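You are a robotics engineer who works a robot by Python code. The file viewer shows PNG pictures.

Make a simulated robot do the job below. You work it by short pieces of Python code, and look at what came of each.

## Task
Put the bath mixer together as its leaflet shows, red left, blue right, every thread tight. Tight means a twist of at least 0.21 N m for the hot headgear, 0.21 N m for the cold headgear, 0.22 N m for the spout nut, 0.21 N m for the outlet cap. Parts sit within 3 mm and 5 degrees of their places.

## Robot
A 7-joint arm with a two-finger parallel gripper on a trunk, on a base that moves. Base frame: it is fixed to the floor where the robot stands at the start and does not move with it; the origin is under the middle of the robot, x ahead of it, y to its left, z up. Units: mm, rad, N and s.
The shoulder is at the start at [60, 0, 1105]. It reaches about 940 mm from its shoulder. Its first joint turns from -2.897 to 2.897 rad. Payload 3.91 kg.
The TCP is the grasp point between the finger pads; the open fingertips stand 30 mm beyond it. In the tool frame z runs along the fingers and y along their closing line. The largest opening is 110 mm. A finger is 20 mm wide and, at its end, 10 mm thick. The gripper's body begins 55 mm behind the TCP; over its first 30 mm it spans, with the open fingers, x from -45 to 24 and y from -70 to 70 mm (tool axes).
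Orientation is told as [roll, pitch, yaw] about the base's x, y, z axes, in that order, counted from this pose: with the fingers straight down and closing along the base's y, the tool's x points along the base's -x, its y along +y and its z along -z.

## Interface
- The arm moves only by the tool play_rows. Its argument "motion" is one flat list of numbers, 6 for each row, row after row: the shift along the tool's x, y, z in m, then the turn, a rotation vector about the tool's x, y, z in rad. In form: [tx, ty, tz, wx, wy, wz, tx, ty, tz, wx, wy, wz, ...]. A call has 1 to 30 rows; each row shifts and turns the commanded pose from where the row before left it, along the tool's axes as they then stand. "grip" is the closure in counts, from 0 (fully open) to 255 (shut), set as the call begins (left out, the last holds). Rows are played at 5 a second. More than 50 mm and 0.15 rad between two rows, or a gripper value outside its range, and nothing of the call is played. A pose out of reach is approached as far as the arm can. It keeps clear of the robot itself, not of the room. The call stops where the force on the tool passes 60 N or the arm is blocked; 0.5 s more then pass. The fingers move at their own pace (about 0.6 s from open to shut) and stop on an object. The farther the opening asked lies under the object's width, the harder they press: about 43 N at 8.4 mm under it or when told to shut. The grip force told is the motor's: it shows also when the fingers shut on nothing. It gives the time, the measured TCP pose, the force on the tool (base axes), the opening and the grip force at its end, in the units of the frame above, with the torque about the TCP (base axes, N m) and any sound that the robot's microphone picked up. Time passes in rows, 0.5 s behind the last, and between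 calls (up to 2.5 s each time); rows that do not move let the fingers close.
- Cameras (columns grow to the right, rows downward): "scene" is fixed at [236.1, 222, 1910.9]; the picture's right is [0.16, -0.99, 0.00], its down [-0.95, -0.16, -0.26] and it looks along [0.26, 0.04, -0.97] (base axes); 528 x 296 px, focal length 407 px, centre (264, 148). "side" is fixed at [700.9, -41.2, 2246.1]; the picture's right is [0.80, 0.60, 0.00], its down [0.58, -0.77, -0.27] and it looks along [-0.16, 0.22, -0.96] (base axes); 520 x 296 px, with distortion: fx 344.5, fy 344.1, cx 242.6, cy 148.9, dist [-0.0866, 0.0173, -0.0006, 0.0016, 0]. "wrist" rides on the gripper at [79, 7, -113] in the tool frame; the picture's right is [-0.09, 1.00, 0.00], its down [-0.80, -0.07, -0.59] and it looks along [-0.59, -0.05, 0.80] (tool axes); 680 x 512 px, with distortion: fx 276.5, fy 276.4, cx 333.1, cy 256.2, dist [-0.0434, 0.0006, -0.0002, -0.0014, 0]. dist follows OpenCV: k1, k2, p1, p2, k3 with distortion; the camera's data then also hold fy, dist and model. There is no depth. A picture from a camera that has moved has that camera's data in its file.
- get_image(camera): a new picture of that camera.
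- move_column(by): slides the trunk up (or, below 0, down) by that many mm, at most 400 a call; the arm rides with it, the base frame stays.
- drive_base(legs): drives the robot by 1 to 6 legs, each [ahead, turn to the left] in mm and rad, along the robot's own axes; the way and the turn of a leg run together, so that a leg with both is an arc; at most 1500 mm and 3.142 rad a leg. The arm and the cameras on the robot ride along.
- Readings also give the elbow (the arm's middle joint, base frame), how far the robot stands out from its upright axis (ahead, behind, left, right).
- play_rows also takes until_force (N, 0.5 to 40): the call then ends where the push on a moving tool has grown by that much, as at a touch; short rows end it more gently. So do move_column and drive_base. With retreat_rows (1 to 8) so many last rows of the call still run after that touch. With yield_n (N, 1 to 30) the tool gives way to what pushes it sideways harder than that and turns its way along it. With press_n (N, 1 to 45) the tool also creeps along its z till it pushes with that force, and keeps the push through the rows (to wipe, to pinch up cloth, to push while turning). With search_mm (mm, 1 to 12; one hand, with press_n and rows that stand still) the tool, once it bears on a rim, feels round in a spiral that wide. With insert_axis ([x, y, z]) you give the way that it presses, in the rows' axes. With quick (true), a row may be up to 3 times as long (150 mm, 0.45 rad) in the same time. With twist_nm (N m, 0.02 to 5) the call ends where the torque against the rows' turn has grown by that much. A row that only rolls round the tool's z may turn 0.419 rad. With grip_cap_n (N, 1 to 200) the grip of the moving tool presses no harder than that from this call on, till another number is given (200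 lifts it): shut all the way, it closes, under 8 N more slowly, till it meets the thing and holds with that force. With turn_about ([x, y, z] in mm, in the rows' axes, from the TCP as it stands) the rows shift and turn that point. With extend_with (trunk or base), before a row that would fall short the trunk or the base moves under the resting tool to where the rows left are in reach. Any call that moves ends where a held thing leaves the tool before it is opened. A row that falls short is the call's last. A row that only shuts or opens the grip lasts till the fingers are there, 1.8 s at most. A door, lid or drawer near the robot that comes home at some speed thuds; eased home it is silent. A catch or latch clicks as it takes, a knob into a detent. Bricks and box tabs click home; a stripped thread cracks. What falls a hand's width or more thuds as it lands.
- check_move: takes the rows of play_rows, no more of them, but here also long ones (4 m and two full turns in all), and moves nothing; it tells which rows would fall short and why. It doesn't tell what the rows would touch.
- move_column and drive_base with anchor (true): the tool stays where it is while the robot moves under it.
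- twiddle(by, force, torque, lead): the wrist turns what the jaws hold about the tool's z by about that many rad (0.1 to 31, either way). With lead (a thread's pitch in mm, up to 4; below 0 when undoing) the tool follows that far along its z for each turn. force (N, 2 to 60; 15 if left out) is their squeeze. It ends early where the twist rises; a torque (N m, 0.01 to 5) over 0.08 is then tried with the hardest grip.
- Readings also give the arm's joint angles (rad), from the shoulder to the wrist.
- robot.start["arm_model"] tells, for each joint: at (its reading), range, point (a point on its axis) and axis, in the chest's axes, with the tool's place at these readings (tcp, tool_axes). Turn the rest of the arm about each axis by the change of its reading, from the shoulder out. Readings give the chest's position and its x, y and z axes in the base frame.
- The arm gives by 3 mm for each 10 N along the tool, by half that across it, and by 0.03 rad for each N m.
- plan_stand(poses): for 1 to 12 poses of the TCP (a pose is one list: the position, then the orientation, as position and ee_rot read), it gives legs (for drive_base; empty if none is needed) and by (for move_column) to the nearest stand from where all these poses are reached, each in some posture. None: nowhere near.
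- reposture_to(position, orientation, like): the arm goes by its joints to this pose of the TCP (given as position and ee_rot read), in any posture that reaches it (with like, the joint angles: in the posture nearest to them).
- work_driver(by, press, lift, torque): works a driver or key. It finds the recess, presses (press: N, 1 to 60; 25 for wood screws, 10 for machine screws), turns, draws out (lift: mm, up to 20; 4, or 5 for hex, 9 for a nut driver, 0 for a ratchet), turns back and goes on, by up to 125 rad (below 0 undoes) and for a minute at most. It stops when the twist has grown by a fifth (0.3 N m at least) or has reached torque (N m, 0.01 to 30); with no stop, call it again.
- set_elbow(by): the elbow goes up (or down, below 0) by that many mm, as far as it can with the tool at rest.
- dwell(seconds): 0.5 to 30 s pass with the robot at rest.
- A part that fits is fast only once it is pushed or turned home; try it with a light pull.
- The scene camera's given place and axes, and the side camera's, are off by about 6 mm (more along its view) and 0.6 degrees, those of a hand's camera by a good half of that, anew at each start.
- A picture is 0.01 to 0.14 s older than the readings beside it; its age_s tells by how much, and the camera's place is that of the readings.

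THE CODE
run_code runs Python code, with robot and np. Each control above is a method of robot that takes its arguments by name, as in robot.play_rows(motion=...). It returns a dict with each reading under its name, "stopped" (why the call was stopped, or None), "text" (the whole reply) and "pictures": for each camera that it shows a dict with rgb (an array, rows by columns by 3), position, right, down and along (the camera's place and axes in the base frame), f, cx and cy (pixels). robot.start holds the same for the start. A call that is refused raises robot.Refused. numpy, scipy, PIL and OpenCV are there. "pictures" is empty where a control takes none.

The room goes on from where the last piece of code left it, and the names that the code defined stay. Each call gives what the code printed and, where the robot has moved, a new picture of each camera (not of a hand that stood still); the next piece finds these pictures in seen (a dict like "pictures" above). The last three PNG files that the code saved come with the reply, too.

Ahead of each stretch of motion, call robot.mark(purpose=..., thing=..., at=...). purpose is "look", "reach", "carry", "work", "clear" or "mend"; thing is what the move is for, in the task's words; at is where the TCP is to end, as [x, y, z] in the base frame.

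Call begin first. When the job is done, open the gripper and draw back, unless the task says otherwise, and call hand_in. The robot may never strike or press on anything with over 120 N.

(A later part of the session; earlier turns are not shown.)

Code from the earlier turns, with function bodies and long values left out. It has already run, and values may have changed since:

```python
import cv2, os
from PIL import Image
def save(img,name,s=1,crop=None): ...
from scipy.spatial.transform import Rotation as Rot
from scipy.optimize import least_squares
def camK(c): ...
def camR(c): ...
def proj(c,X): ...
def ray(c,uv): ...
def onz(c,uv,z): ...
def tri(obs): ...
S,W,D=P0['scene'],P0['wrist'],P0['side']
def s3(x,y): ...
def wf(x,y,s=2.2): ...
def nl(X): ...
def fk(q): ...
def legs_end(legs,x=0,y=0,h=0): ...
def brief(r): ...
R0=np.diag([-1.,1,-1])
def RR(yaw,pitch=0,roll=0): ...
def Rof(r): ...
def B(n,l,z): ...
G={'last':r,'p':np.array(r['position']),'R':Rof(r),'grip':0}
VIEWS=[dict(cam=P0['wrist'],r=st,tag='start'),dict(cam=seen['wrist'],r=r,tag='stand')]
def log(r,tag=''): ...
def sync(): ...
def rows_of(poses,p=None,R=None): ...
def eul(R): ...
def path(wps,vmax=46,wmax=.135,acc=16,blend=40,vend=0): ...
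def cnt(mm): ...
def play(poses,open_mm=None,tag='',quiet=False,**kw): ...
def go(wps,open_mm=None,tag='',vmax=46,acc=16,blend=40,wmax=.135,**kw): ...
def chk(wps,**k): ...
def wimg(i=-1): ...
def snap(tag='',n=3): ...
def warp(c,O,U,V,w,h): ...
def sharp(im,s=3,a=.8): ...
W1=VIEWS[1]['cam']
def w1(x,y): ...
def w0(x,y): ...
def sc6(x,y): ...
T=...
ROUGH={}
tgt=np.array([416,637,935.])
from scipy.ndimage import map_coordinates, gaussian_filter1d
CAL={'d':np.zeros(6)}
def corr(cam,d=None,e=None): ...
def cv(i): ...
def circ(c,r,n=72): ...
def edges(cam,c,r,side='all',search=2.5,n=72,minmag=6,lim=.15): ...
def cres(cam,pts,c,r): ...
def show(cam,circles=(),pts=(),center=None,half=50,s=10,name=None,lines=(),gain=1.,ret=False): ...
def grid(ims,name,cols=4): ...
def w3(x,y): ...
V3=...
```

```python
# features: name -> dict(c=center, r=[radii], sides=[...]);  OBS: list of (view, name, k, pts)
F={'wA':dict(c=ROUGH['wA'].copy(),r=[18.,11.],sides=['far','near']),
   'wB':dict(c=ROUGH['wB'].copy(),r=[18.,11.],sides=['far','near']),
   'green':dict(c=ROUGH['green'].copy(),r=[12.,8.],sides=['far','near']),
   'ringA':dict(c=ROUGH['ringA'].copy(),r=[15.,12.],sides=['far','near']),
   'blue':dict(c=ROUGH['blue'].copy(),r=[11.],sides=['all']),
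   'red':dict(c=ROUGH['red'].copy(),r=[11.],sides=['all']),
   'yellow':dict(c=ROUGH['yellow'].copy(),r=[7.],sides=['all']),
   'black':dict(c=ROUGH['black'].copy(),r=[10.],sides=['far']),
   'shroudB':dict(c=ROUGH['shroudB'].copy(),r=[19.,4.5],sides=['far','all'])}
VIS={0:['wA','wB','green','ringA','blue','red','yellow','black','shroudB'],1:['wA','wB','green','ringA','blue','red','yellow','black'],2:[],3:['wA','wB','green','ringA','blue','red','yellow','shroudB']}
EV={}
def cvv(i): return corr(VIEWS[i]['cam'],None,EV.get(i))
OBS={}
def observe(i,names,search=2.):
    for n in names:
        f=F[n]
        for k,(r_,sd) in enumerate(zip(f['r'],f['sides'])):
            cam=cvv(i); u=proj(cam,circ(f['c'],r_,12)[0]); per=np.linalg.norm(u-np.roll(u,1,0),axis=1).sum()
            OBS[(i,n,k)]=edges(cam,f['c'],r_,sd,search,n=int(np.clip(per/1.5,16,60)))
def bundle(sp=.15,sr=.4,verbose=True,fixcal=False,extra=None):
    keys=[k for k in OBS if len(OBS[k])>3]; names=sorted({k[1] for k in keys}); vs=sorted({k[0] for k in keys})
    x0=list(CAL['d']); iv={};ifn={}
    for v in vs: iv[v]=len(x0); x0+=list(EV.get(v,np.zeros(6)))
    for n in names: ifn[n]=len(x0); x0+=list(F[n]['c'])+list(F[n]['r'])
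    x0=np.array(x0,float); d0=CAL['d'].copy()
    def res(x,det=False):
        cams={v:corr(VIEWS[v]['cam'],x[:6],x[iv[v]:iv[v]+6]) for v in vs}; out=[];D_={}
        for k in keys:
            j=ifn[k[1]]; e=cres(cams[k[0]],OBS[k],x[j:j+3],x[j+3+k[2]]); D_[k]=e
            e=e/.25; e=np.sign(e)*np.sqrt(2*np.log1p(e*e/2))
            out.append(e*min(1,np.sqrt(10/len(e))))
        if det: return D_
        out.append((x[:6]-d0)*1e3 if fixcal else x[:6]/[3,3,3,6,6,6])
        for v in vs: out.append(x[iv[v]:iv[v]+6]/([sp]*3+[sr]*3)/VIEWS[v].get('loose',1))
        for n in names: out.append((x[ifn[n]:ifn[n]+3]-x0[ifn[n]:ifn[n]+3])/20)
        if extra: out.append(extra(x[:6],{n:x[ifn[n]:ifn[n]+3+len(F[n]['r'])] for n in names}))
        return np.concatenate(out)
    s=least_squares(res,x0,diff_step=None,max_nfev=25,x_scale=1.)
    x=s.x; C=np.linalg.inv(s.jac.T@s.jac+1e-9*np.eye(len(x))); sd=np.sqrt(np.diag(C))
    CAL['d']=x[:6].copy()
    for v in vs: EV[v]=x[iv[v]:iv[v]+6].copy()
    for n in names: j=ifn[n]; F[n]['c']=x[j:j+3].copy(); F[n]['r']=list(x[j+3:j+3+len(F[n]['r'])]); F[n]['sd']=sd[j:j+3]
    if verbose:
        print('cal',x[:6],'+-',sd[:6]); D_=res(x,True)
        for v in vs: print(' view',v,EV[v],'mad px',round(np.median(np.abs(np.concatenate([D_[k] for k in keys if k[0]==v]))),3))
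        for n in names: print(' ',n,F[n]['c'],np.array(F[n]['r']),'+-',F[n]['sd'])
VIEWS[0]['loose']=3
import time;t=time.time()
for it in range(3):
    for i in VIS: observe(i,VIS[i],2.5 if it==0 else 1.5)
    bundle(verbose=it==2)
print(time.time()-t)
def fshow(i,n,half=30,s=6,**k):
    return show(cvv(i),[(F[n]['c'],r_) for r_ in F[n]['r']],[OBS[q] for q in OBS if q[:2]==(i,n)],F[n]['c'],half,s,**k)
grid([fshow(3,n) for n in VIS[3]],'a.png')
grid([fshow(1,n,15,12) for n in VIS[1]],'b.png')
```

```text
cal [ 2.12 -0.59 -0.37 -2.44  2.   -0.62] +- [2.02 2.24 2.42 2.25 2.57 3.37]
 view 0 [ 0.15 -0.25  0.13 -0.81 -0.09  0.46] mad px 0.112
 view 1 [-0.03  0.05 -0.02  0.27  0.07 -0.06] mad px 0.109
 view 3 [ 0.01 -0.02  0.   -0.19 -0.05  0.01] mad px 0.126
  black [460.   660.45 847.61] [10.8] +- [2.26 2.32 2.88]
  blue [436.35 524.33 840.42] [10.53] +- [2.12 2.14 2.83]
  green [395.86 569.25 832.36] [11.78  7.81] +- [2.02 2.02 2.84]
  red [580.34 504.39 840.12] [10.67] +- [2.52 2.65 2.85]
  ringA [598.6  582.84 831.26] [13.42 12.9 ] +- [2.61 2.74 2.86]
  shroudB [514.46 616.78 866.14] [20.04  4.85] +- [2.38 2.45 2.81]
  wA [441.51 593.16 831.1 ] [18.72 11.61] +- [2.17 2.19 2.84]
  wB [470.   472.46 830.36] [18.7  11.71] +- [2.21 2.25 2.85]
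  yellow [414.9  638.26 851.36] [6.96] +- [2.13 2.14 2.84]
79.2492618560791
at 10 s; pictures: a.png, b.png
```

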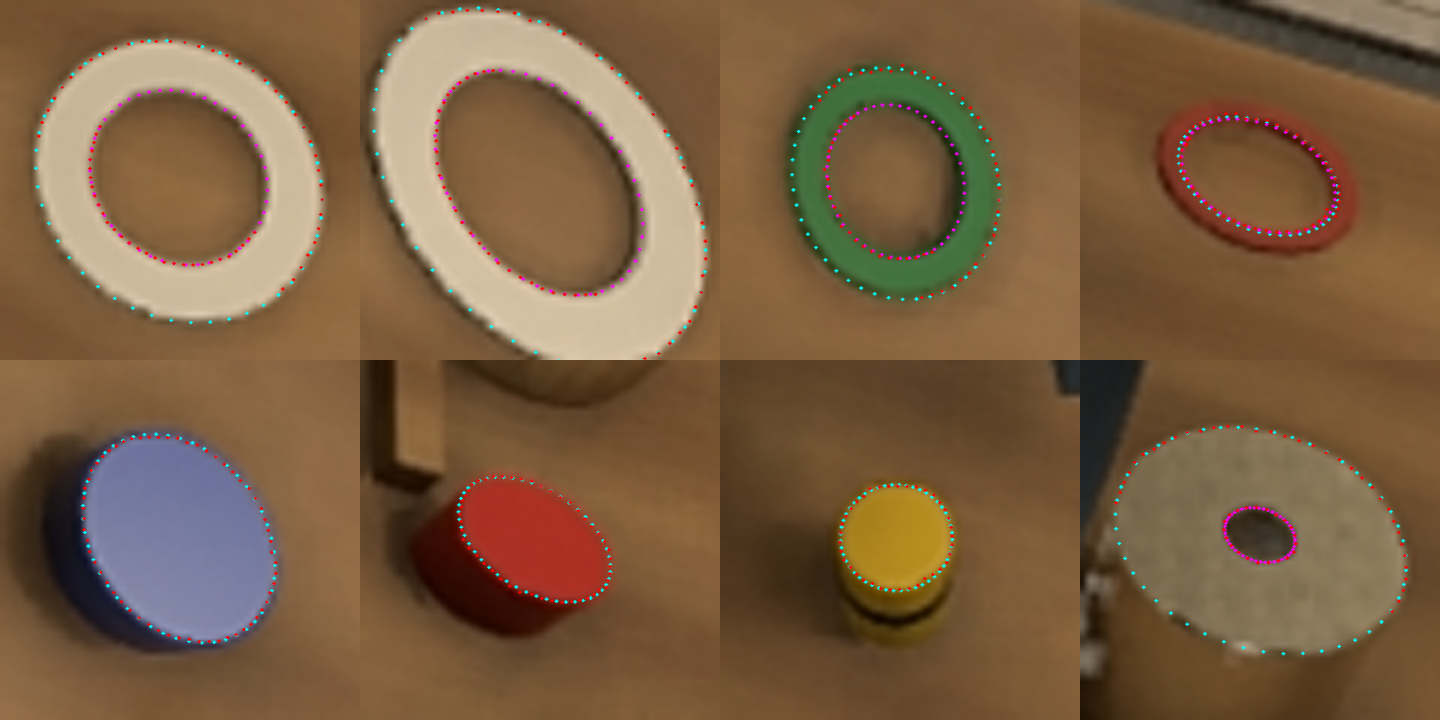

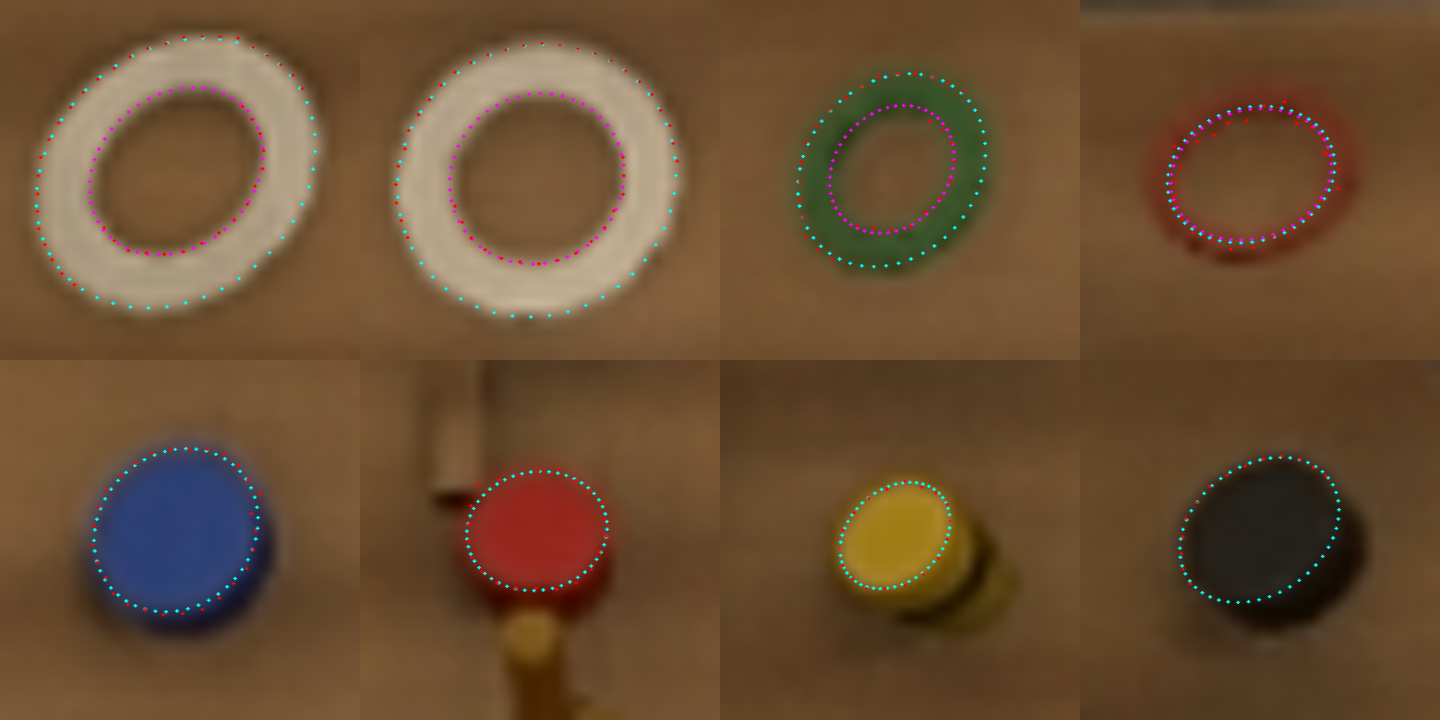

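```python
print(os.cpu_count())
# mount in tool frame from readings
Ms=[];ts=[]
for v in VIEWS:
    R=Rof(v['r']); Ms.append(camR(v['cam'])@R); ts.append(R.T@(v['cam']['position']-np.array(v['r']['position'])))
    print(ts[-1],np.round(Ms[-1],4).ravel().tolist())
MT=Rot.from_matrix(Ms).mean().as_matrix(); TT=np.mean(ts,0)
def toolcam(i,d=None):
    c=dict(VIEWS[i]['cam']); c['position']=TT.copy(); c['right'],c['down'],c['along']=MT
    return corr(c,d)
def flines(op):
    L=[]
    for s in (1,-1):
        y=s*op/2
        L.append([[10,y,-30],[10,y,30],[-10,y,30],[-10,y,-30]]); L.append([[10,y,30],[10,y+10*s,30],[10,y+10*s,0]])
    return L
a=show(toolcam(2),center=[0,58,10],half=40,s=9,lines=flines(110),gain=1.8)
b=show(toolcam(2),center=[0,-58,10],half=40,s=9,lines=flines(110),gain=1.8)
grid([a,b],'a.png',2)
show(toolcam(3),center=[0,0,0],half=(75,55),s=10,lines=flines(32),gain=1.6,name='b.png');
```

```text
2
[  78.09    7.92 -114.08] [-0.0868, 0.9962, -0.0003, -0.8019, -0.07, -0.5933, -0.5911, -0.0513, 0.805]
[  79.3     8.45 -113.22] [-0.0876, 0.9962, -0.0002, -0.8005, -0.0705, -0.5952, -0.5929, -0.052, 0.8036]
[  79.5     7.02 -112.24] [-0.0888, 0.996, 0.002, -0.8005, -0.0702, -0.5952, -0.5927, -0.0544, 0.8036]
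[  77.78    5.92 -113.31] [-0.0894, 0.996, -0.0037, -0.8004, -0.074, -0.5949, -0.5928, -0.0502, 0.8038]
at 10 s; pictures: a.png, b.png
```

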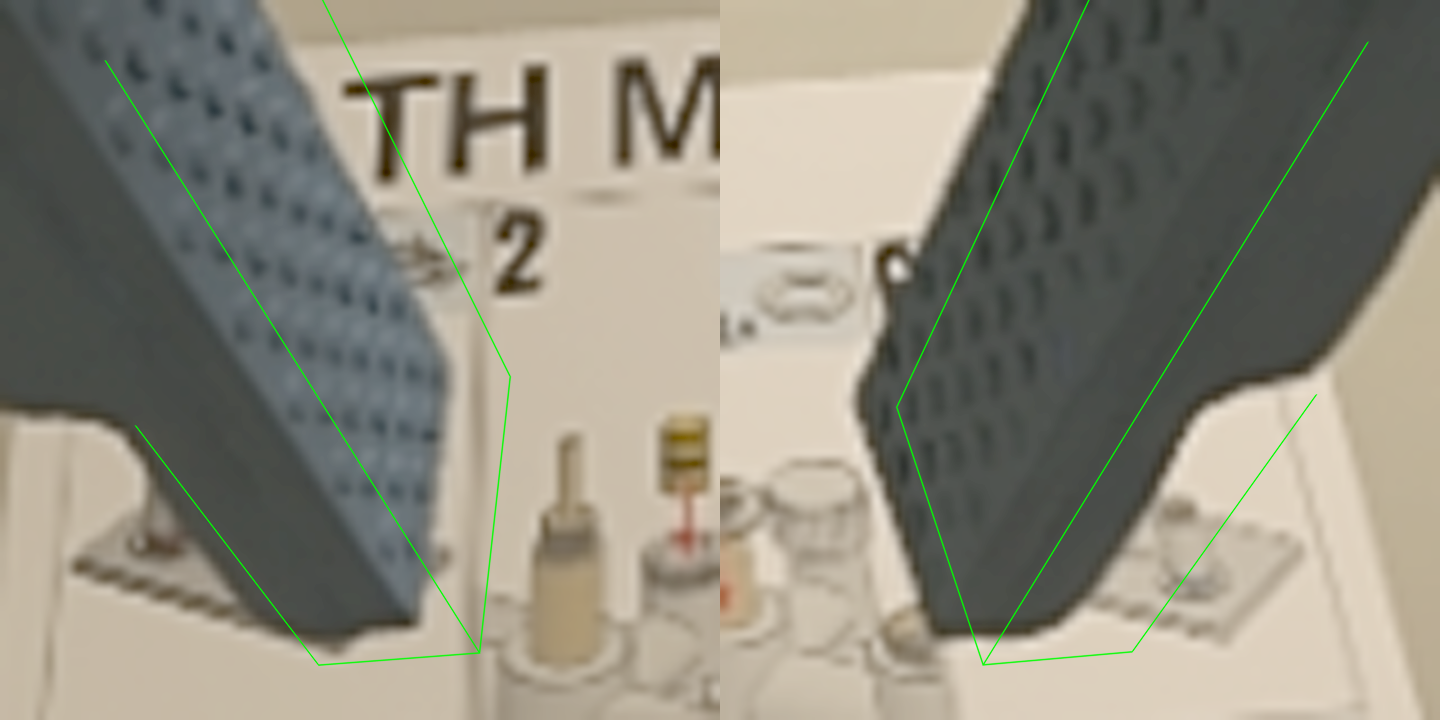

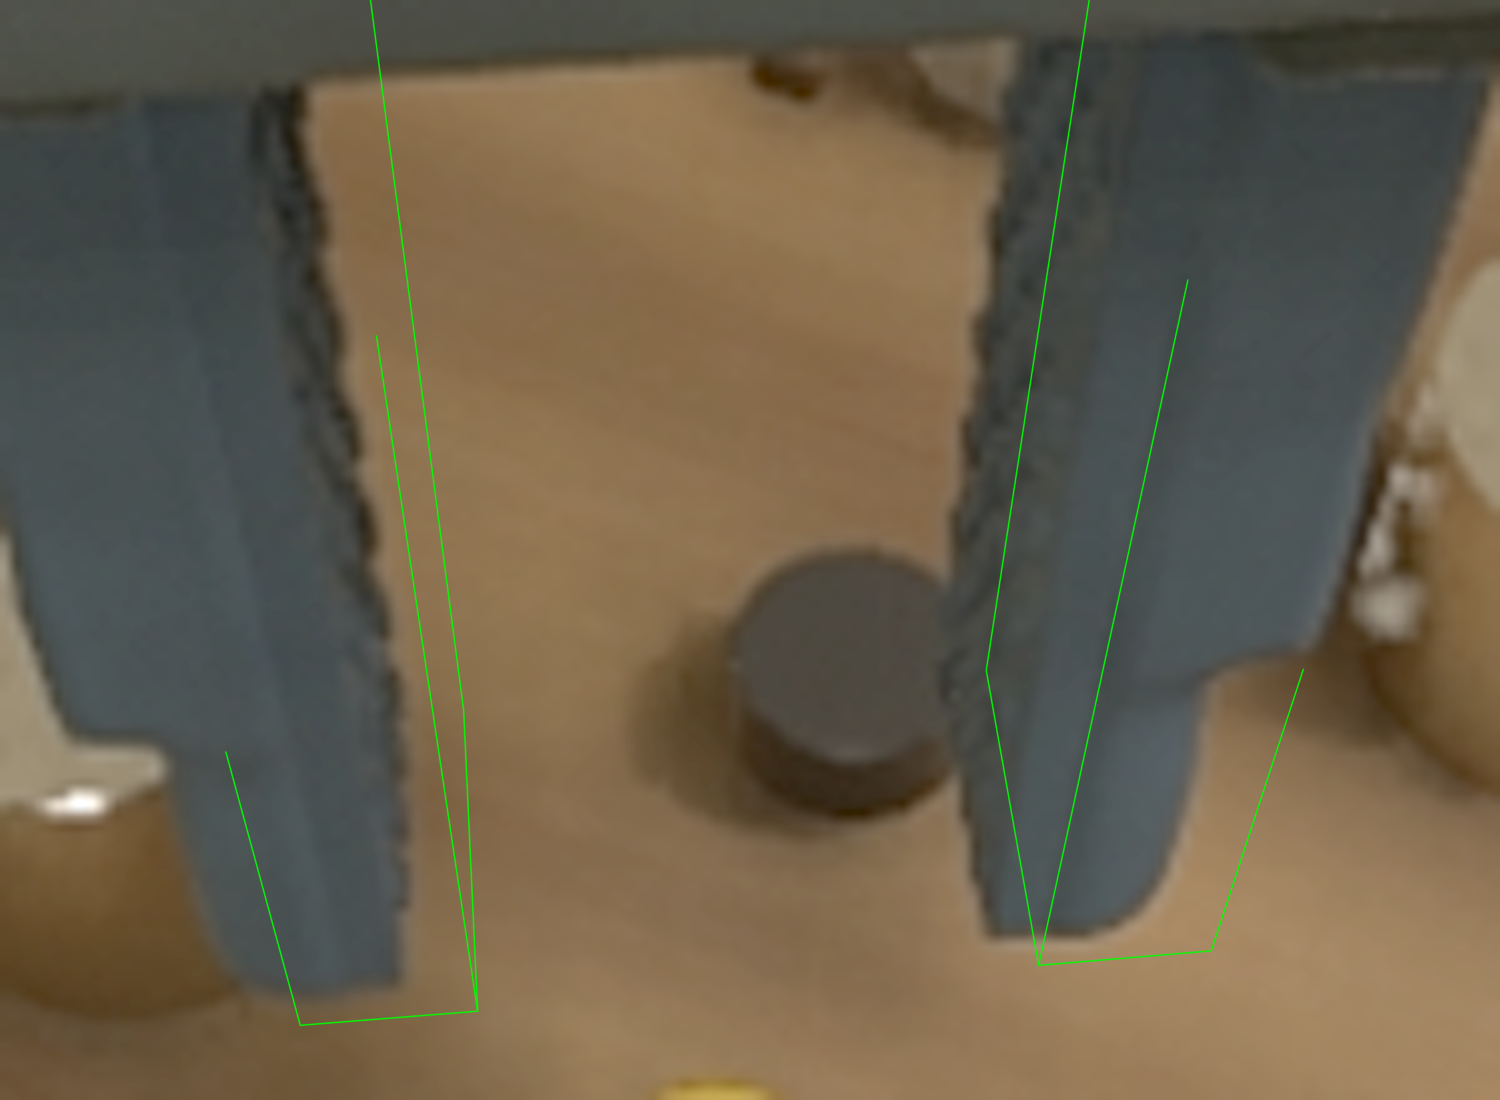

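```python
FO=[]
show(toolcam(2,np.zeros(6)) if False else toolcam(2),center=[0,58,10],half=40,s=9); FO+=[(G['back'](417,622),1,1,110),(G['back'](447,365),-1,1,110)]
show(toolcam(2),center=[0,-58,10],half=40,s=9); FO+=[(G['back'](935-720,635),1,-1,110),(G['back'](857-720,400),-1,-1,110)]
show(toolcam(3),center=[0,0,0],half=(75,55),s=10); FO+=[(G['back'](403,983),1,1,32),(G['back'](990,938),1,-1,32),(G['back'](943,685),-1,-1,32)]
c0=VIEWS[0]['cam']; MT=camR(c0)@R0; TT=np.array([78.9,7.3,-113.3])
KK,DD=camK(c0)
def norm(uv): return cv2.undistortPointsIter(np.array(uv,float).reshape(-1,1,2),KK,DD,None,None,(3,50,1e-10)).reshape(-1,2)
FN=norm([f[0] for f in FO])
def pose6(R,p,d): return Rot.from_rotvec(d[3:]/1000).as_matrix()@R, p+R.T@d[:3]
def fing_res(d,g):
    R,p=pose6(MT,TT,d)
    X=np.array([[sx*g[0],sy*(op/2+g[1]),g[2]] for _,sx,sy,op in FO]); Y=(X-p)@R.T
    return np.r_[((Y[:,:2]/Y[:,2:]-FN)*276.5/.6).ravel(),(g[0]-10)/.7,g[1]/.5,(g[2]-30)/.5]
FG=np.array([10,0,30.])
def cres2(R,p,xn,c,r):
    v=xn@R[:2]+R[2]; t=(c[2]-p[2])/v[:,2]; d=p[:2]+v[:,:2]*t[:,None]-c[:2]; rho=np.hypot(d[:,0],d[:,1]); N=d/rho[:,None]
    g=np.stack([t*((N@R[k,:2])-(N*v[:,:2]).sum(1)*R[k,2]/v[:,2]) for k in (0,1)],1)
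    return (rho-r)/np.linalg.norm(g,axis=1)*276.5
from scipy.sparse import lil_matrix
ZT={}  # touch constraints: name -> (z, sd)
def bundle(sp=.15,sr=.4,verbose=True,names_show=None):
    global FG
    keys=[k for k in OBS if len(OBS[k])>3]; names=sorted({k[1] for k in keys}); vs=sorted({k[0] for k in keys})
    XN={k:norm(OBS[k]) for k in keys}; RP={v:(camR(VIEWS[v]['cam']),np.array(VIEWS[v]['cam']['position'])) for v in vs}
    x0=list(CAL['d'])+list(FG); iv={};ifn={}
    for v in vs: iv[v]=len(x0); x0+=list(EV.get(v,np.zeros(6)))
    for n in names: ifn[n]=len(x0); x0+=list(F[n]['c'])+list(F[n]['r'])
    x=np.array(x0,float); x0=x.copy(); N=len(x)
    def one(k,d,c,r): return cres2(*pose6(*RP[k[0]],d),XN[k],c,r)
    for it in range(12):
        H=np.zeros((N,N)); b=np.zeros(N); D_={}
        for k in keys:
            j=ifn[k[1]]; v=iv[k[0]]; z=np.r_[x[:6]+x[v:v+6],x[j:j+3],x[j+3+k[2]]]
            f=lambda z:one(k,z[:6],z[6:9],z[9]); e=f(z); D_[k]=e
            J=np.stack([(f(z+1e-4*np.eye(10)[m])-e)/1e-4 for m in range(10)],1); J=np.c_[J[:,:6],J]
            w=1/(1+(e/.25)**2/2)/.25**2*min(1,10/len(e))
            idx=np.r_[0:6,v:v+6,j:j+3,j+3+k[2]]
            H[np.ix_(idx,idx)]+=J.T@(J*w[:,None]); b[idx]+=J.T@(w*e)
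        f=lambda z:fing_res(z[:6],z[6:]); e=f(x[:9]); J=np.stack([(f(x[:9]+1e-4*np.eye(9)[m])-e)/1e-4 for m in range(9)],1)
        H[:9,:9]+=J.T@J; b[:9]+=J.T@e; fe=e
        def prior(i,mu,sd): H[i,i]+=1/sd**2; b[i]+=(x[i]-mu)/sd**2
        for m in range(6): prior(m,0,3 if m<3 else 6)
        for v in vs:
            for m in range(6): prior(iv[v]+m,0,(sp if m<3 else sr)*VIEWS[v].get('loose',1))
        for n in names:
            for m in range(3+len(F[n]['r'])): prior(ifn[n]+m,x0[ifn[n]+m],20)
            if n in ZT: prior(ifn[n]+2,*ZT[n])
        dx=-np.linalg.solve(H,b); x+=dx
        if np.abs(dx).max()<.005: break
    sd=np.sqrt(np.diag(np.linalg.inv(H)))
    CAL['d']=x[:6].copy(); FG=x[6:9].copy()
    for v in vs: EV[v]=x[iv[v]:iv[v]+6].copy()
    for n in names: j=ifn[n]; F[n]['c']=x[j:j+3].copy(); F[n]['r']=list(x[j+3:j+3+len(F[n]['r'])]); F[n]['sd']=sd[j:j+3]
    if verbose:
        print('cal',x[:6],'+-',sd[:6],'finger',FG,'rms',np.std(fe).round(2))
        for v in vs: print(' view',v,EV[v],'mad px',round(np.median(np.abs(np.concatenate([D_[k] for k in keys if k[0]==v]))),3))
        for n in (names_show or names): print(' ',n,F[n]['c'],np.array(F[n]['r']),'+-',F[n]['sd'])
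F['ringA']['r']=[16.,13.]
t=time.time()
for it in range(2):
    for i in VIS: observe(i,VIS[i],1.2)
    bundle(verbose=it==1)
print(time.time()-t)
def tcp(i=-1):
    c=VIEWS[i]['cam']; R=camR(c).T@MT; return np.array(c['position'])-R@TT, R
for i in range(4): p,R=tcp(i); print(p,np.round(eul(R),4).tolist(),VIEWS[i]['r']['position'],VIEWS[i]['r']['ee_rot'])
show(toolcam(3),center=[0,0,0],half=(75,55),s=10,lines=flines(32),gain=1.6,name='b.png');
y=F['yellow']['c']
show(cvv(3),[(y,7.5),(y-[0,0,22],7.5)],center=y-[0,0,10],half=25,s=18,name='a.png');
```

```text
cal [-1.01 -1.74 -0.15  0.71  3.58 -2.6 ] +- [0.21 0.44 0.98 1.75 1.11 1.57] finger [ 9.11  0.58 29.97] rms 1.07
 view 0 [ 0.05 -0.18  0.17 -0.11 -0.18  0.  ] mad px 0.117
 view 1 [-0.01  0.08 -0.    0.31  0.11 -0.23] mad px 0.113
 view 3 [ 0.03 -0.06 -0.01 -0.29 -0.1   0.13] mad px 0.133
  black [462.36 657.8  846.45] [10.82] +- [0.56 0.81 1.28]
  blue [438.28 521.47 839.15] [10.55] +- [0.56 0.38 1.13]
  green [397.86 566.58 830.92] [11.8   7.82] +- [0.5  0.38 1.14]
  red [582.57 501.15 839.18] [10.7] +- [0.73 0.52 1.15]
  ringA [602.1  579.9  829.32] [17.34 12.87] +- [0.72 0.6  1.17]
  shroudB [516.79 613.91 865.25] [20.1   4.85] +- [0.59 0.5  1.11]
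  wA [443.71 590.47 829.78] [18.79 11.65] +- [0.53 0.43 1.15]
  wB [471.91 469.43 829.09] [18.73 11.74] +- [0.65 0.39 1.14]
  yellow [417.1  635.76 849.98] [6.99] +- [0.48 0.47 1.17]
1.4174354076385498
[ 372.5  176.4 1156.5] [0.0, 0.0, 0.0] [371.8, 175.7, 1155.8] [0.0, -0.001, -0.001]
[ 410.8   406.48 1155.63] [-0.0003, -0.0003, 0.3331] [411.4, 405.5, 1155.6] [0.0, 0.001, 0.333]
[ 533.91  509.19 1101.68] [0.0036, -0.7812, 0.2995] [533.4, 509.7, 1102.7] [0.005, -0.78, 0.301]
[415.59 636.79 934.69] [0.0012, -0.0012, 0.7964] [413.9, 636.7, 934.6] [-0.002, 0.0, 0.798]
at 10 s; pictures: b.png, a.png
```

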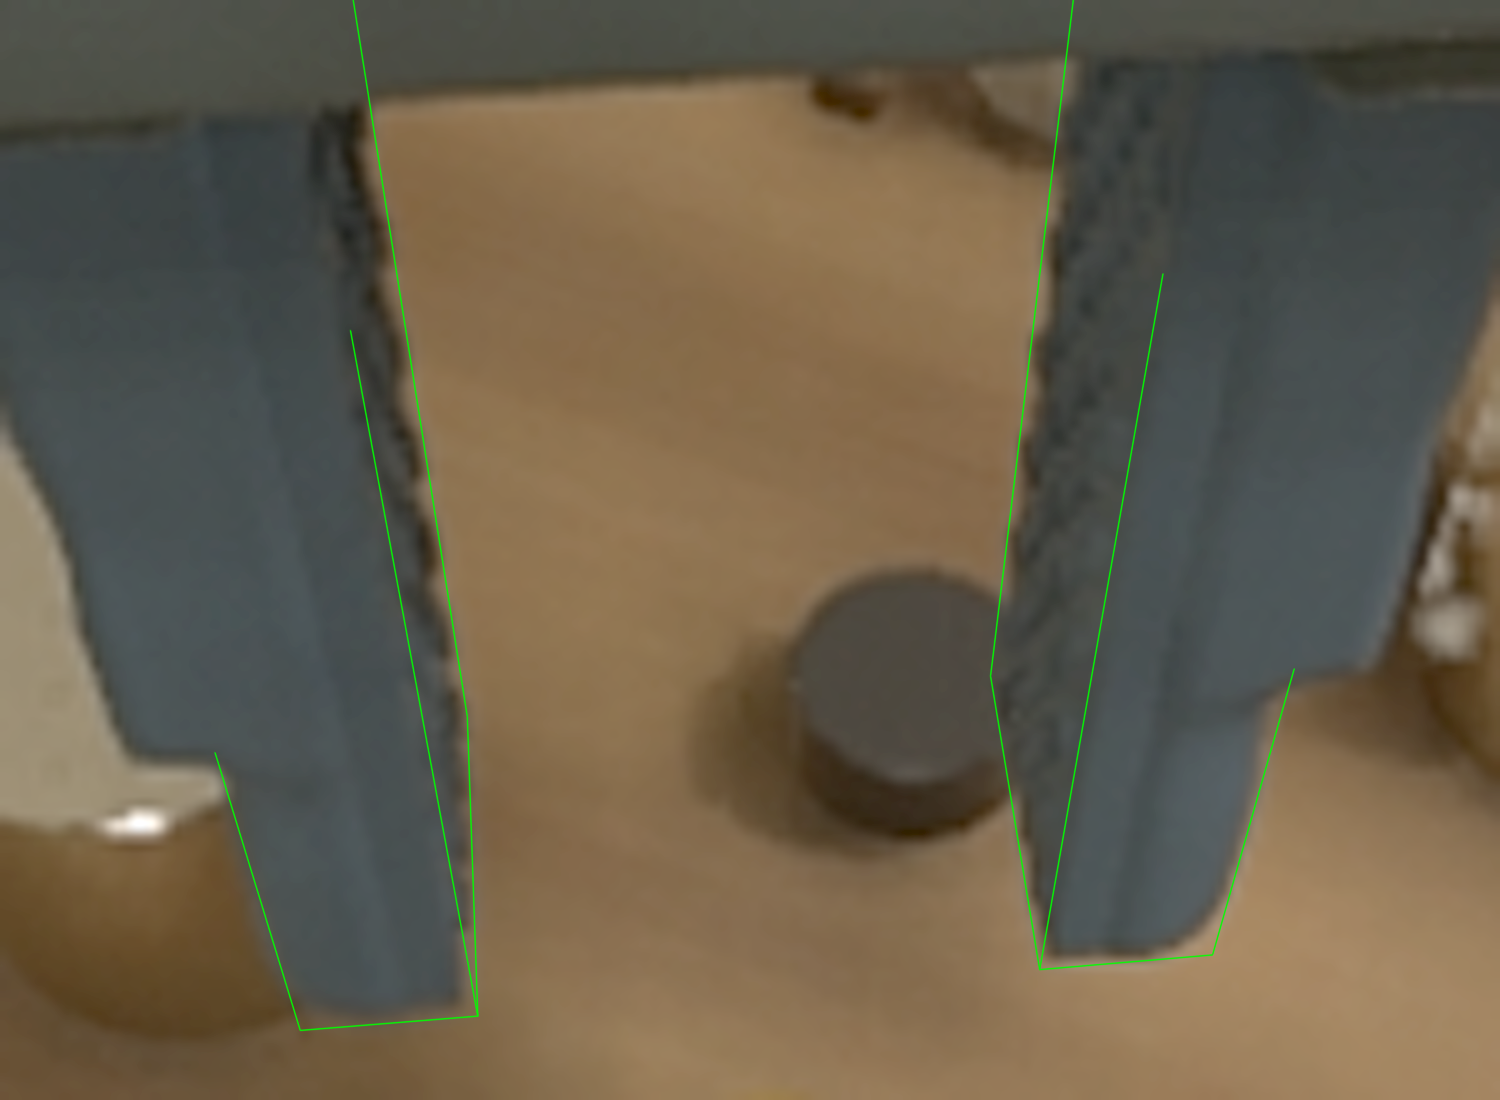

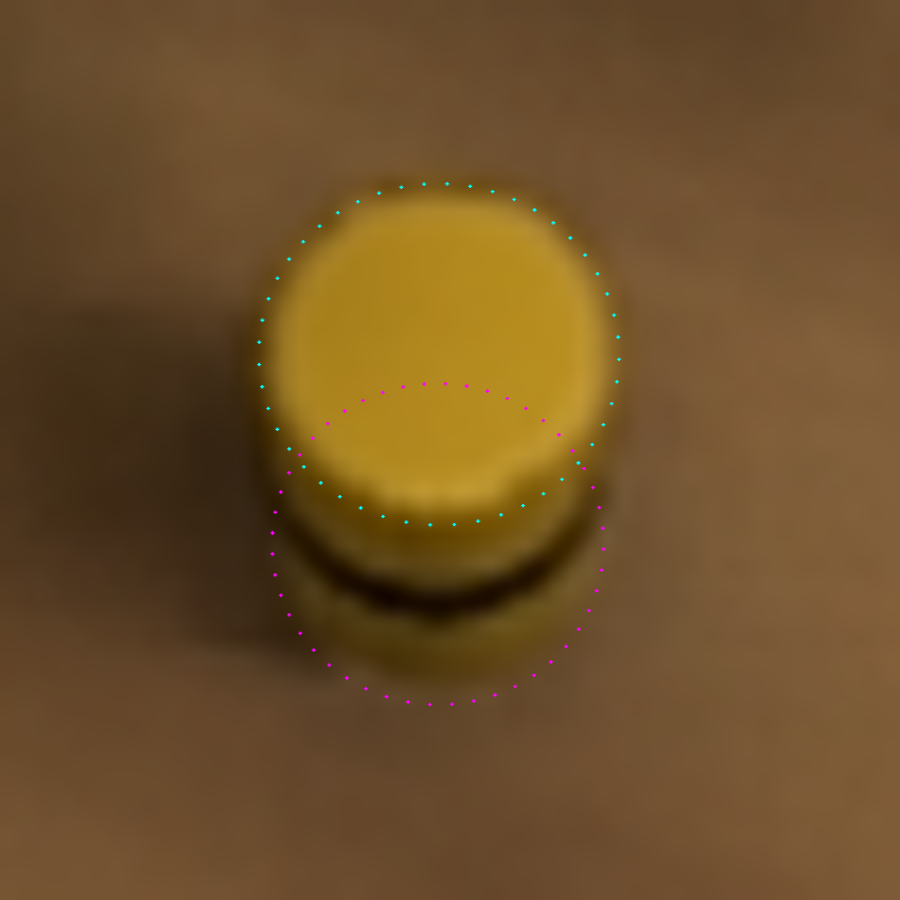

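```python
def off(i=-1):
    p,R=tcp(i); return p-VIEWS[i]['cmd'][0]
VIEWS[3]['cmd']=(G['p'].copy(),G['R'].copy())
_snap=snap
def snap(tag='',n=3):
    c=_snap(tag,n); VIEWS[-1]['cmd']=(G['p'].copy(),G['R'].copy()); p,R=tcp(-1)
    print('view',len(VIEWS)-1,tag,'tcp',p,'eul',np.round(eul(R),4).tolist(),'off',p-G['p'])
    return c
y=F['yellow']['c']
tgt=np.r_[y[:2],874.5]-off(3)
r=go([(tgt,.8)],acc=12)
c=snap('yellow grasp'); i=len(VIEWS)-1
observe(i,['wA','green','blue','yellow','ringA'],1.5)
bundle()
show(cvv(i),[(F['yellow']['c'],7.3),(F['yellow']['c']-[0,0,21],7.3)],center=F['yellow']['c'],half=(70,50),s=10,name='a.png');
```

```text
{'stopped': None, 'time': 11.6, 'position': [416.6, 634.1, 874.1], 'ee_rot': [-0.002, 0.0, 0.798], 'ft_force': [0.5, 0.3, 0.3], 'torque': [0.02, -0.01, 0.02], 'opening': 32.0, 'finger_force': 0.2}
  | joint angles: [-0.494, 0.885, 0.415, 1.635, -0.489, 0.728, 0.681] | joints allow a turn about the tool's z of: [3.491, -4.189]
  meas-cmd [-0.91 -1.87 -0.71] [-1.4 -1.4 -2. ]
view 4 yellow grasp tcp [416.13 635.98 874.87] eul [-0.0005, -0.0008, 0.7958] off [-1.38  0.01  0.05]
cal [-1.09 -1.41 -0.06 -1.37  3.21 -3.43] +- [0.2  0.41 0.96 1.47 1.02 1.49] finger [ 9.1   0.57 29.98] rms 1.1
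 view 0 [ 0.09 -0.24  0.26 -0.08 -0.01  0.56] mad px 0.116
 view 1 [-0.02  0.09 -0.    0.33  0.12 -0.19] mad px 0.116
 view 3 [ 0.21 -0.19 -0.17 -0.46 -0.15 -0.08] mad px 0.141
 view 4 [-0.18  0.14  0.14  0.14  0.02  0.09] mad px 0.315
  black [461.81 657.71 846.56] [10.82] +- [0.51 0.76 1.22]
  blue [437.67 521.41 839.44] [10.55] +- [0.5  0.34 1.06]
  green [397.27 566.65 830.82] [11.84  7.72] +- [0.44 0.34 1.07]
  red [581.89 501.08 839.02] [10.68] +- [0.65 0.48 1.09]
  ringA [601.32 579.74 829.4 ] [17.28 12.97] +- [0.63 0.53 1.09]
  shroudB [516.2  613.8  865.23] [20.07  4.84] +- [0.53 0.44 1.05]
  wA [443.12 590.4  829.96] [18.7  11.66] +- [0.47 0.38 1.07]
  wB [471.29 469.41 829.16] [18.72 11.74] +- [0.58 0.35 1.08]
  yellow [416.63 635.78 850.1 ] [6.99] +- [0.44 0.42 1.09]
at 12 s; pictures: scene, wrist, side, a.png
```

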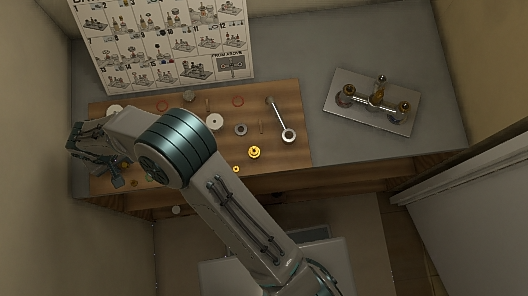

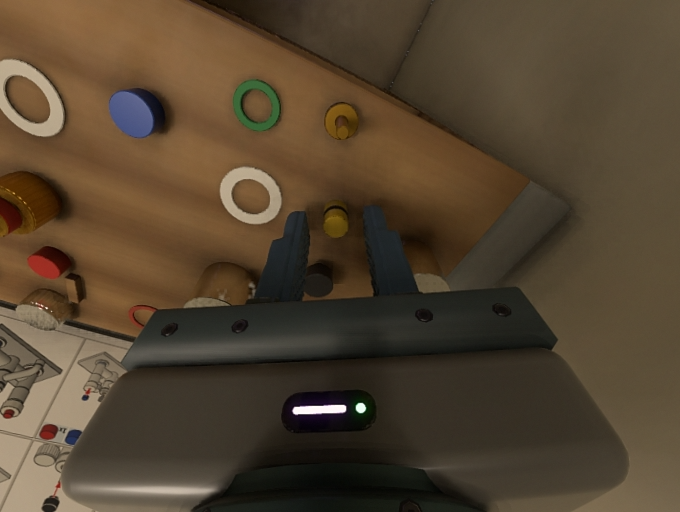

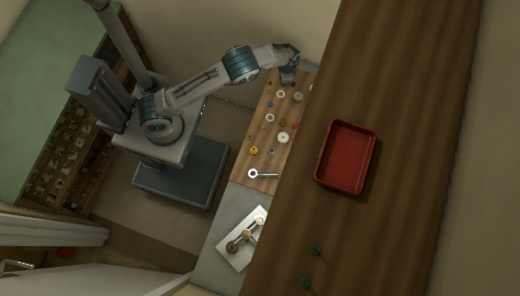

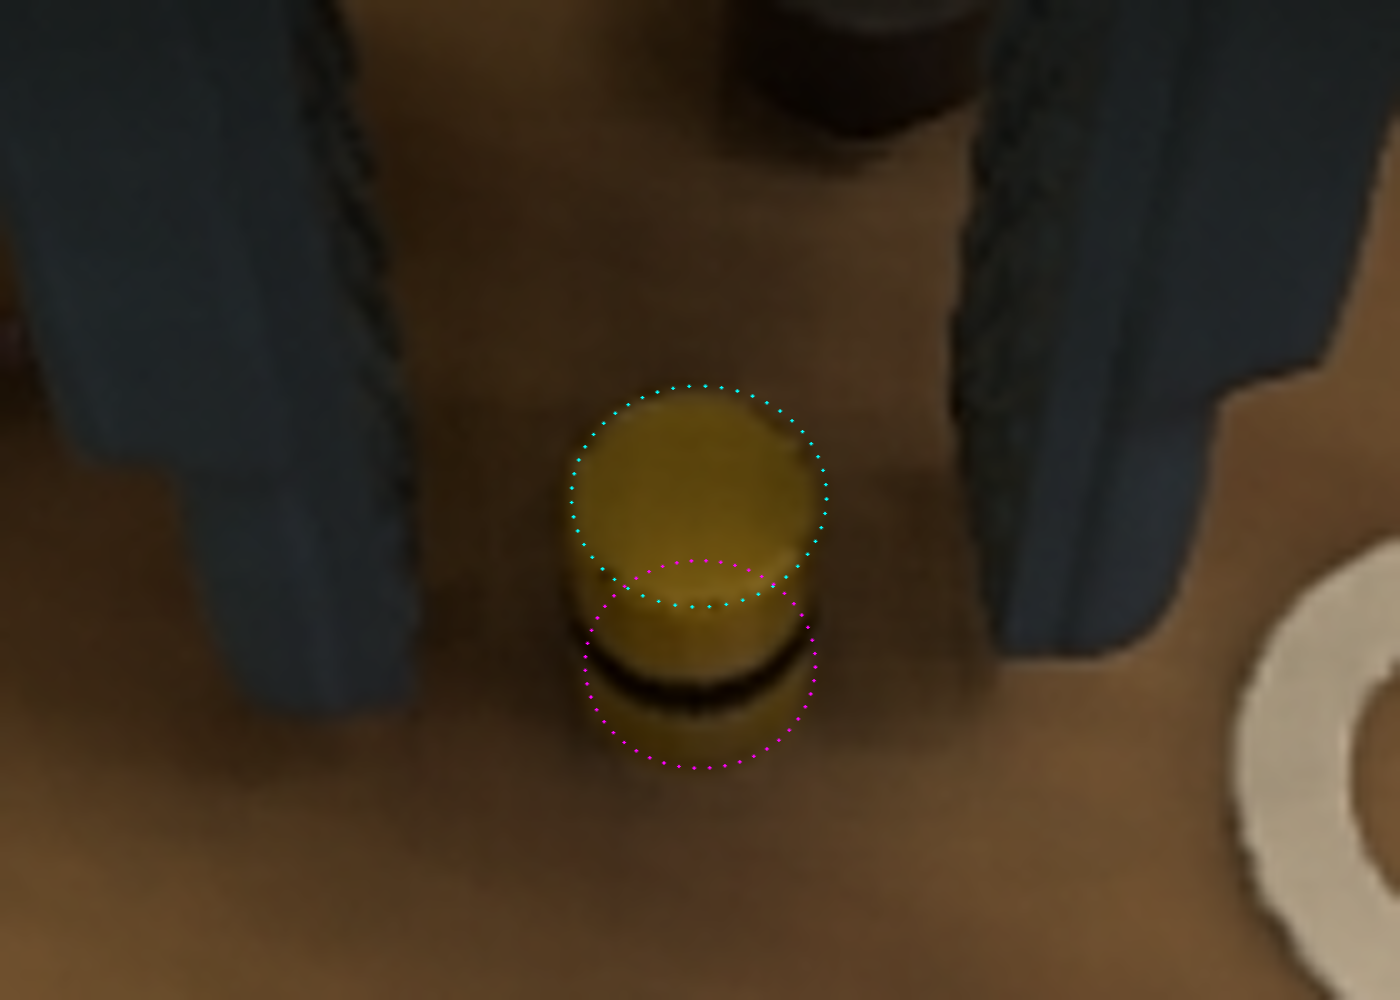

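```python
for it in range(2):
    bundle(sp=.6,sr=1.2,verbose=False)
    for i_ in (3,4): observe(i_,['wA','green','blue','yellow'],1.2)
    observe(4,['red','wB'],1.2)
    OBS.pop((4,'ringA',0),None);OBS.pop((4,'ringA',1),None)
bundle(sp=.6,sr=1.2)
def tcpv(i=-1):
    i=i%len(VIEWS); c=cvv(i); t=toolcam(i); R=camR(c).T@camR(t); return c['position']-R@t['position'],R
for i_ in (3,4):
    p,R=tcpv(i_); print(p,np.round(eul(R),4).tolist(),'vs cmd',p-VIEWS[i_]['cmd'][0],'vs read',p-VIEWS[i_]['r']['position'])
p,R=tcpv(4); print('yellow in tool',R.T@(F['yellow']['c']-p))
def still(n=1): return [(G['p'].copy(),G['R'].copy())]*n
r=play(still(1),open_mm=0,grip_cap_n=20)
c=snap('yellow shut')
show(toolcam(-1),[([0,0,24.8],7.3),([0,0,46],7.3)],center=[0,0,25],half=(50,40),s=12,name='a.png',gain=1.4);
```

```text
cal [-1.35 -1.04 -0.05 -3.61  1.52 -1.18] +- [0.35 0.48 0.99 2.15 1.95 2.08] finger [ 9.1   0.58 29.98] rms 1.04
 view 0 [ 0.17 -0.44  1.4   2.42 -0.47  0.25] mad px 0.112
 view 1 [-0.08  0.4   0.11  1.1   0.53 -0.67] mad px 0.116
 view 3 [ 0.56 -0.27 -0.6  -1.52 -0.23  0.09] mad px 0.12
 view 4 [-0.29 -0.02  0.39  0.03 -0.36 -0.01] mad px 0.141
  black [461.3  657.79 846.37] [10.83] +- [0.72 0.96 1.43]
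  blue [437.47 521.27 839.64] [10.53] +- [0.67 0.52 1.24]
  green [397.07 566.57 830.32] [12.11  7.54] +- [0.61 0.53 1.26]
  red [581.5  501.34 839.23] [10.73] +- [0.93 0.67 1.3 ]
  ringA [600.85 580.08 828.97] [17.34 12.83] +- [0.95 0.76 1.33]
  shroudB [515.69 613.96 865.14] [20.06  4.84] +- [0.75 0.65 1.23]
  wA [442.64 590.28 829.93] [18.73 11.68] +- [0.65 0.58 1.26]
  wB [471.04 469.28 829.52] [18.7  11.72] +- [0.76 0.54 1.27]
  yellow [416.13 635.75 849.9 ] [7.02] +- [0.62 0.63 1.27]
[414.64 636.76 934.89] [0.0015, 0.0003, 0.7966] vs cmd [-1.36 -0.24 -0.11] vs read [0.74 0.06 0.29]
[416.45 635.94 874.55] [-0.0002, -0.0008, 0.796] vs cmd [-1.06 -0.03 -0.26] vs read [-0.15  1.84  0.45]
yellow in tool [ 0.38  0.09 24.65]
{'stopped': None, 'time': 13.0, 'position': [415.3, 635.1, 874.6], 'ee_rot': [-0.002, 0.0, 0.798], 'ft_force': [-0.5, 0.2, -0.9], 'torque': [-0.01, -0.02, 0.0], 'opening': 13.3, 'finger_force': 17.5}
  | mean force: [0.23, -0.11, 0.07] | joint angles: [-0.496, 0.883, 0.415, 1.637, -0.489, 0.726, 0.682] | joints allow a turn about the tool's z of: [3.491, -4.189]
  meas-cmd [-2.21 -0.87 -0.21] [-1.4 -1.4 -2. ]
view 5 yellow shut tcp [415.16 635.62 874.63] eul [0.0014, 0.0008, 0.7976] off [-2.35 -0.35 -0.18]
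at 13 s; pictures: scene, wrist, side, a.png
```

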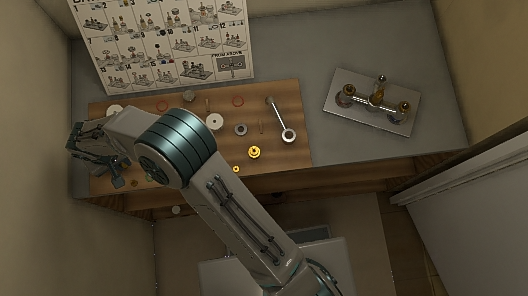

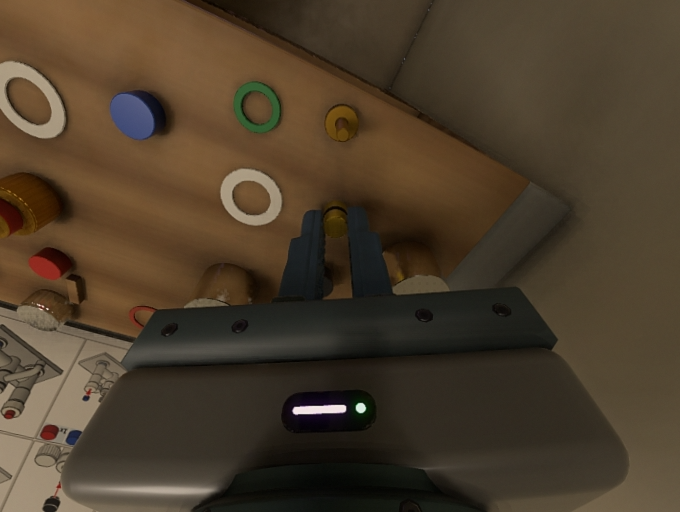

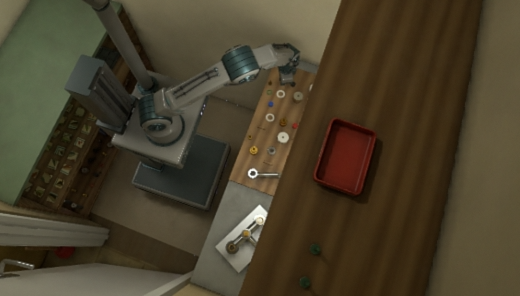

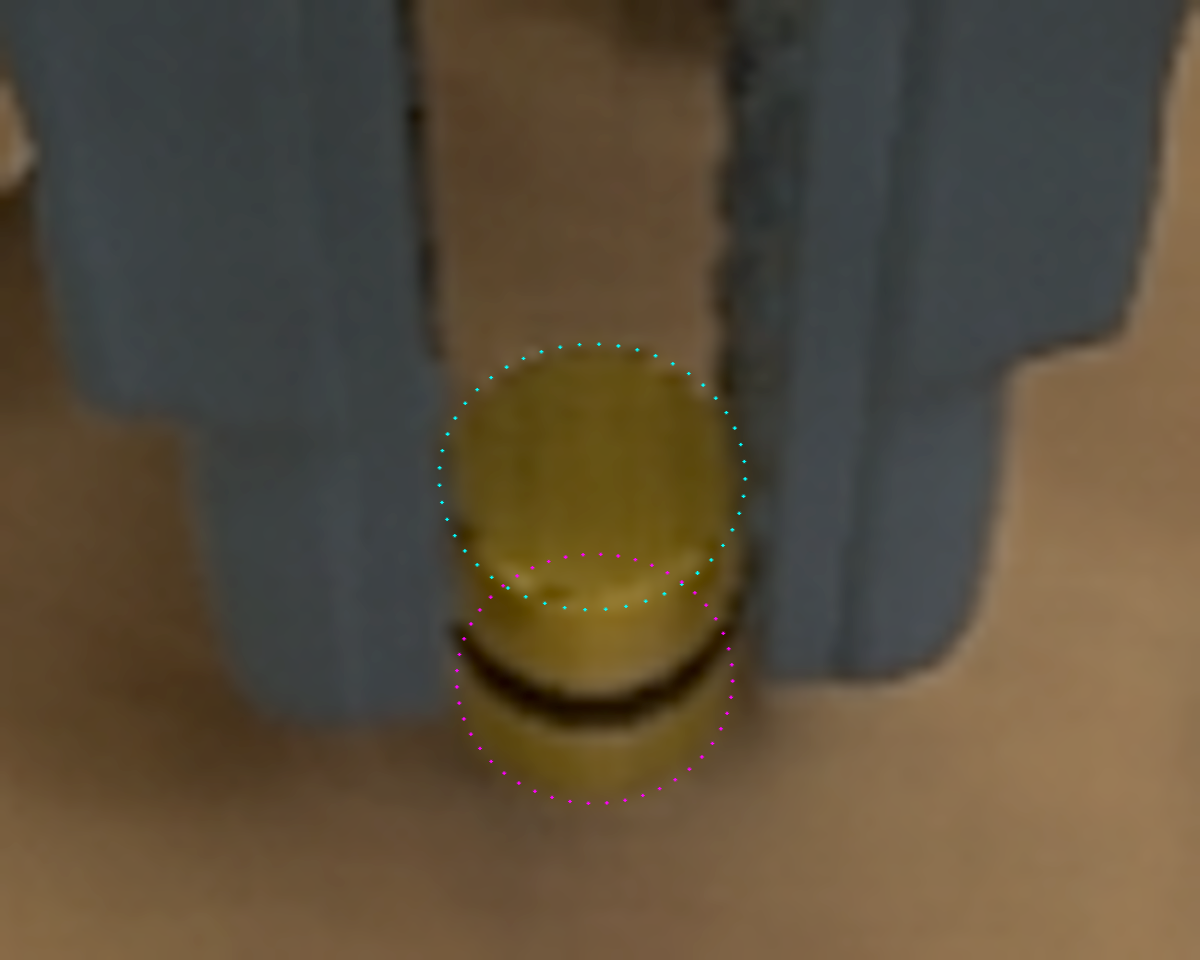

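```python
for it in range(2):
    observe(5,['wA','green','blue','red','wB'],2.5 if it==0 else 1.2); bundle(sp=.6,sr=1.2,verbose=False)
for i_ in (3,4,5):
    p,R=tcpv(i_); print(p,np.round(eul(R),4).tolist(),'vs cmd',p-VIEWS[i_]['cmd'][0],'vs read',p-VIEWS[i_]['r']['position'],'vs cam',p-tcp(i_)[0], VIEWS[i_]['r']['joint angles'])
    q=VIEWS[i_]['r']['joint angles']; print('   fk',fk(q)[0], VIEWS[i_]['r']['chest position'],VIEWS[i_]['r']['robot x, y, heading'])
def m1(x,y): return np.array([679-(505+(x+.5)/7-.5),511-(220+(y+.5)/7-.5)])
def ms(x,y): return np.array([310+(x+.5)/10-.5,55+(y+.5)/10-.5])
def md(x,y): return np.array([200+(x+.5)/10-.5,190+(y+.5)/10-.5])
# correct the fixed cameras with the parts already measured
def fitcam(cam,pairs):
    def res(d): return np.r_[np.concatenate([(proj(corr(cam,d),X)[0]-uv)/.3 for X,uv in pairs]),d/[6,6,10,10,10,10]]
    s=least_squares(res,np.zeros(6)); print(s.x,np.std(s.fun)); return corr(cam,s.x)
Sc=fitcam(S,[(F[k]['c'],sc6(*T[k][2])) for k in F])
Dc=fitcam(D,[(F[k]['c'],s3(*p)) for k,p in {'blue':(812,312),'wA':(842,282),'wB':(810,352),'green':(807,277),'red':(885,377),'black':(879,253),'yellow':(846,245),'shroudB':(894,288)}.items()])
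MX={}
for k,(a,b,c_) in {'hot':((466,203),(396,338),(601,303)),'cold':((1130,403),(952,513),(320,574)),'stem':((1013,140),(735,330),(458,436)),'outlet':((723,152),(720,230),None),'pl1':((112,443),(130,552),(597,146)),'pl2':((1127,783),(993,820),(152,570))}.items():
    X,e=tri([(cvv(1),m1(*a)),(Sc,ms(*b))]+([(Dc,md(*c_))] if c_ else [])); MX[k]=X; print(k,X,e)
```

```text
[414.48 636.87 934.87] [0.0018, 0.0005, 0.7968] vs cmd [-1.52 -0.13 -0.13] vs read [0.58 0.17 0.27] vs cam [-1.11  0.07  0.18] [-0.463, 0.785, 0.471, 1.634, -0.449, 0.833, 0.656]
   fk [ 450.82  392.35 -170.38] [116.5, 118.5, 1105.8] [118.6, 114.4, 0.332]
[416.24 636.05 874.52] [0.0002, -0.0005, 0.7964] vs cmd [-1.27  0.08 -0.29] vs read [-0.36  1.95  0.42] vs cam [ 0.12  0.07 -0.34] [-0.494, 0.885, 0.415, 1.635, -0.489, 0.728, 0.681]
   fk [ 453.44  389.93 -230.44] [116.5, 118.7, 1105.8] [118.7, 114.4, 0.332]
[415.55 635.4  874.67] [0.0007, 0.0, 0.7968] vs cmd [-1.96 -0.57 -0.14] vs read [0.25 0.3  0.07] vs cam [ 0.4  -0.22  0.04] [-0.496, 0.883, 0.415, 1.637, -0.489, 0.726, 0.682]
   fk [ 452.48  390.8  -229.84] [116.5, 118.5, 1105.8] [118.7, 114.4, 0.332]
[-2.07 -2.    9.75  1.46  3.58 -3.49] 0.46718613956775606
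[ 0.41  0.9  -6.32 -2.81 -3.94  0.28] 0.4866400303742581
hot [701.51  77.44 902.76] [array([-0.6,  0.3]), array([-0.4,  0.5]), array([0.2, 0.2])]
cold [676.25 -69.98 904.05] [array([-0.5,  0.1]), array([-0.7,  0. ]), array([-0.2,  0.3])]
stem [688.67   2.6  964.56] [array([-0.4,  0.2]), array([0.1, 0.5]), array([0.4, 0. ])]
outlet [755.06  -9.75 886.09] [array([0.4, 0.6]), array([0.2, 0.4])]
pl1 [660.67 133.44 831.28] [array([-0.1, -0.1]), array([-0.3, -0.3]), array([-0.2,  0.1])]
pl2 [ 620.01 -110.43  830.94] [array([0.1, 0.5]), array([-0.2,  0.1]), array([-0.2,  0.1])]
at 13 s; pictures: none, as the robot has not moved
```

```python
YM=-.169
robot.mark(purpose='carry',thing='yellow check valve into the outlet',at=[755,-10,916])
wp=[(G['p']+[0,0,75],None),(np.array([560,430,1000.]),None),(np.array([715,110,1005.]),YM+.12)]
chk(wp)
r=go(wp,blend=70)
c=snap('mixer way')
save(wimg(),'a.png',4,(270,190,640,450))
```

```text
every row is in reach
{'stopped': None, 'time': 17.0, 'position': [713.0, 107.9, 1005.4], 'ee_rot': [0.0, -0.002, -0.049], 'ft_force': [-0.8, 0.2, -0.2], 'torque': [-0.01, 0.05, -0.02], 'opening': 13.3, 'finger_force': 17.7}
  | joint angles: [0.574, 0.604, 0.262, 1.656, -0.188, 0.904, 0.143] | joints allow a turn about the tool's z of: [3.84, -3.84]
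  meas-cmd [-2.  -2.1  0.4] [-0.1 -2.   0. ]
view 6 mixer way tcp [ 711.84  108.34 1003.51] eul [-0.0005, -0.0026, -0.0494] off [-3.16 -1.66 -1.49]
at 17 s; pictures: scene, wrist, side, a.png
```

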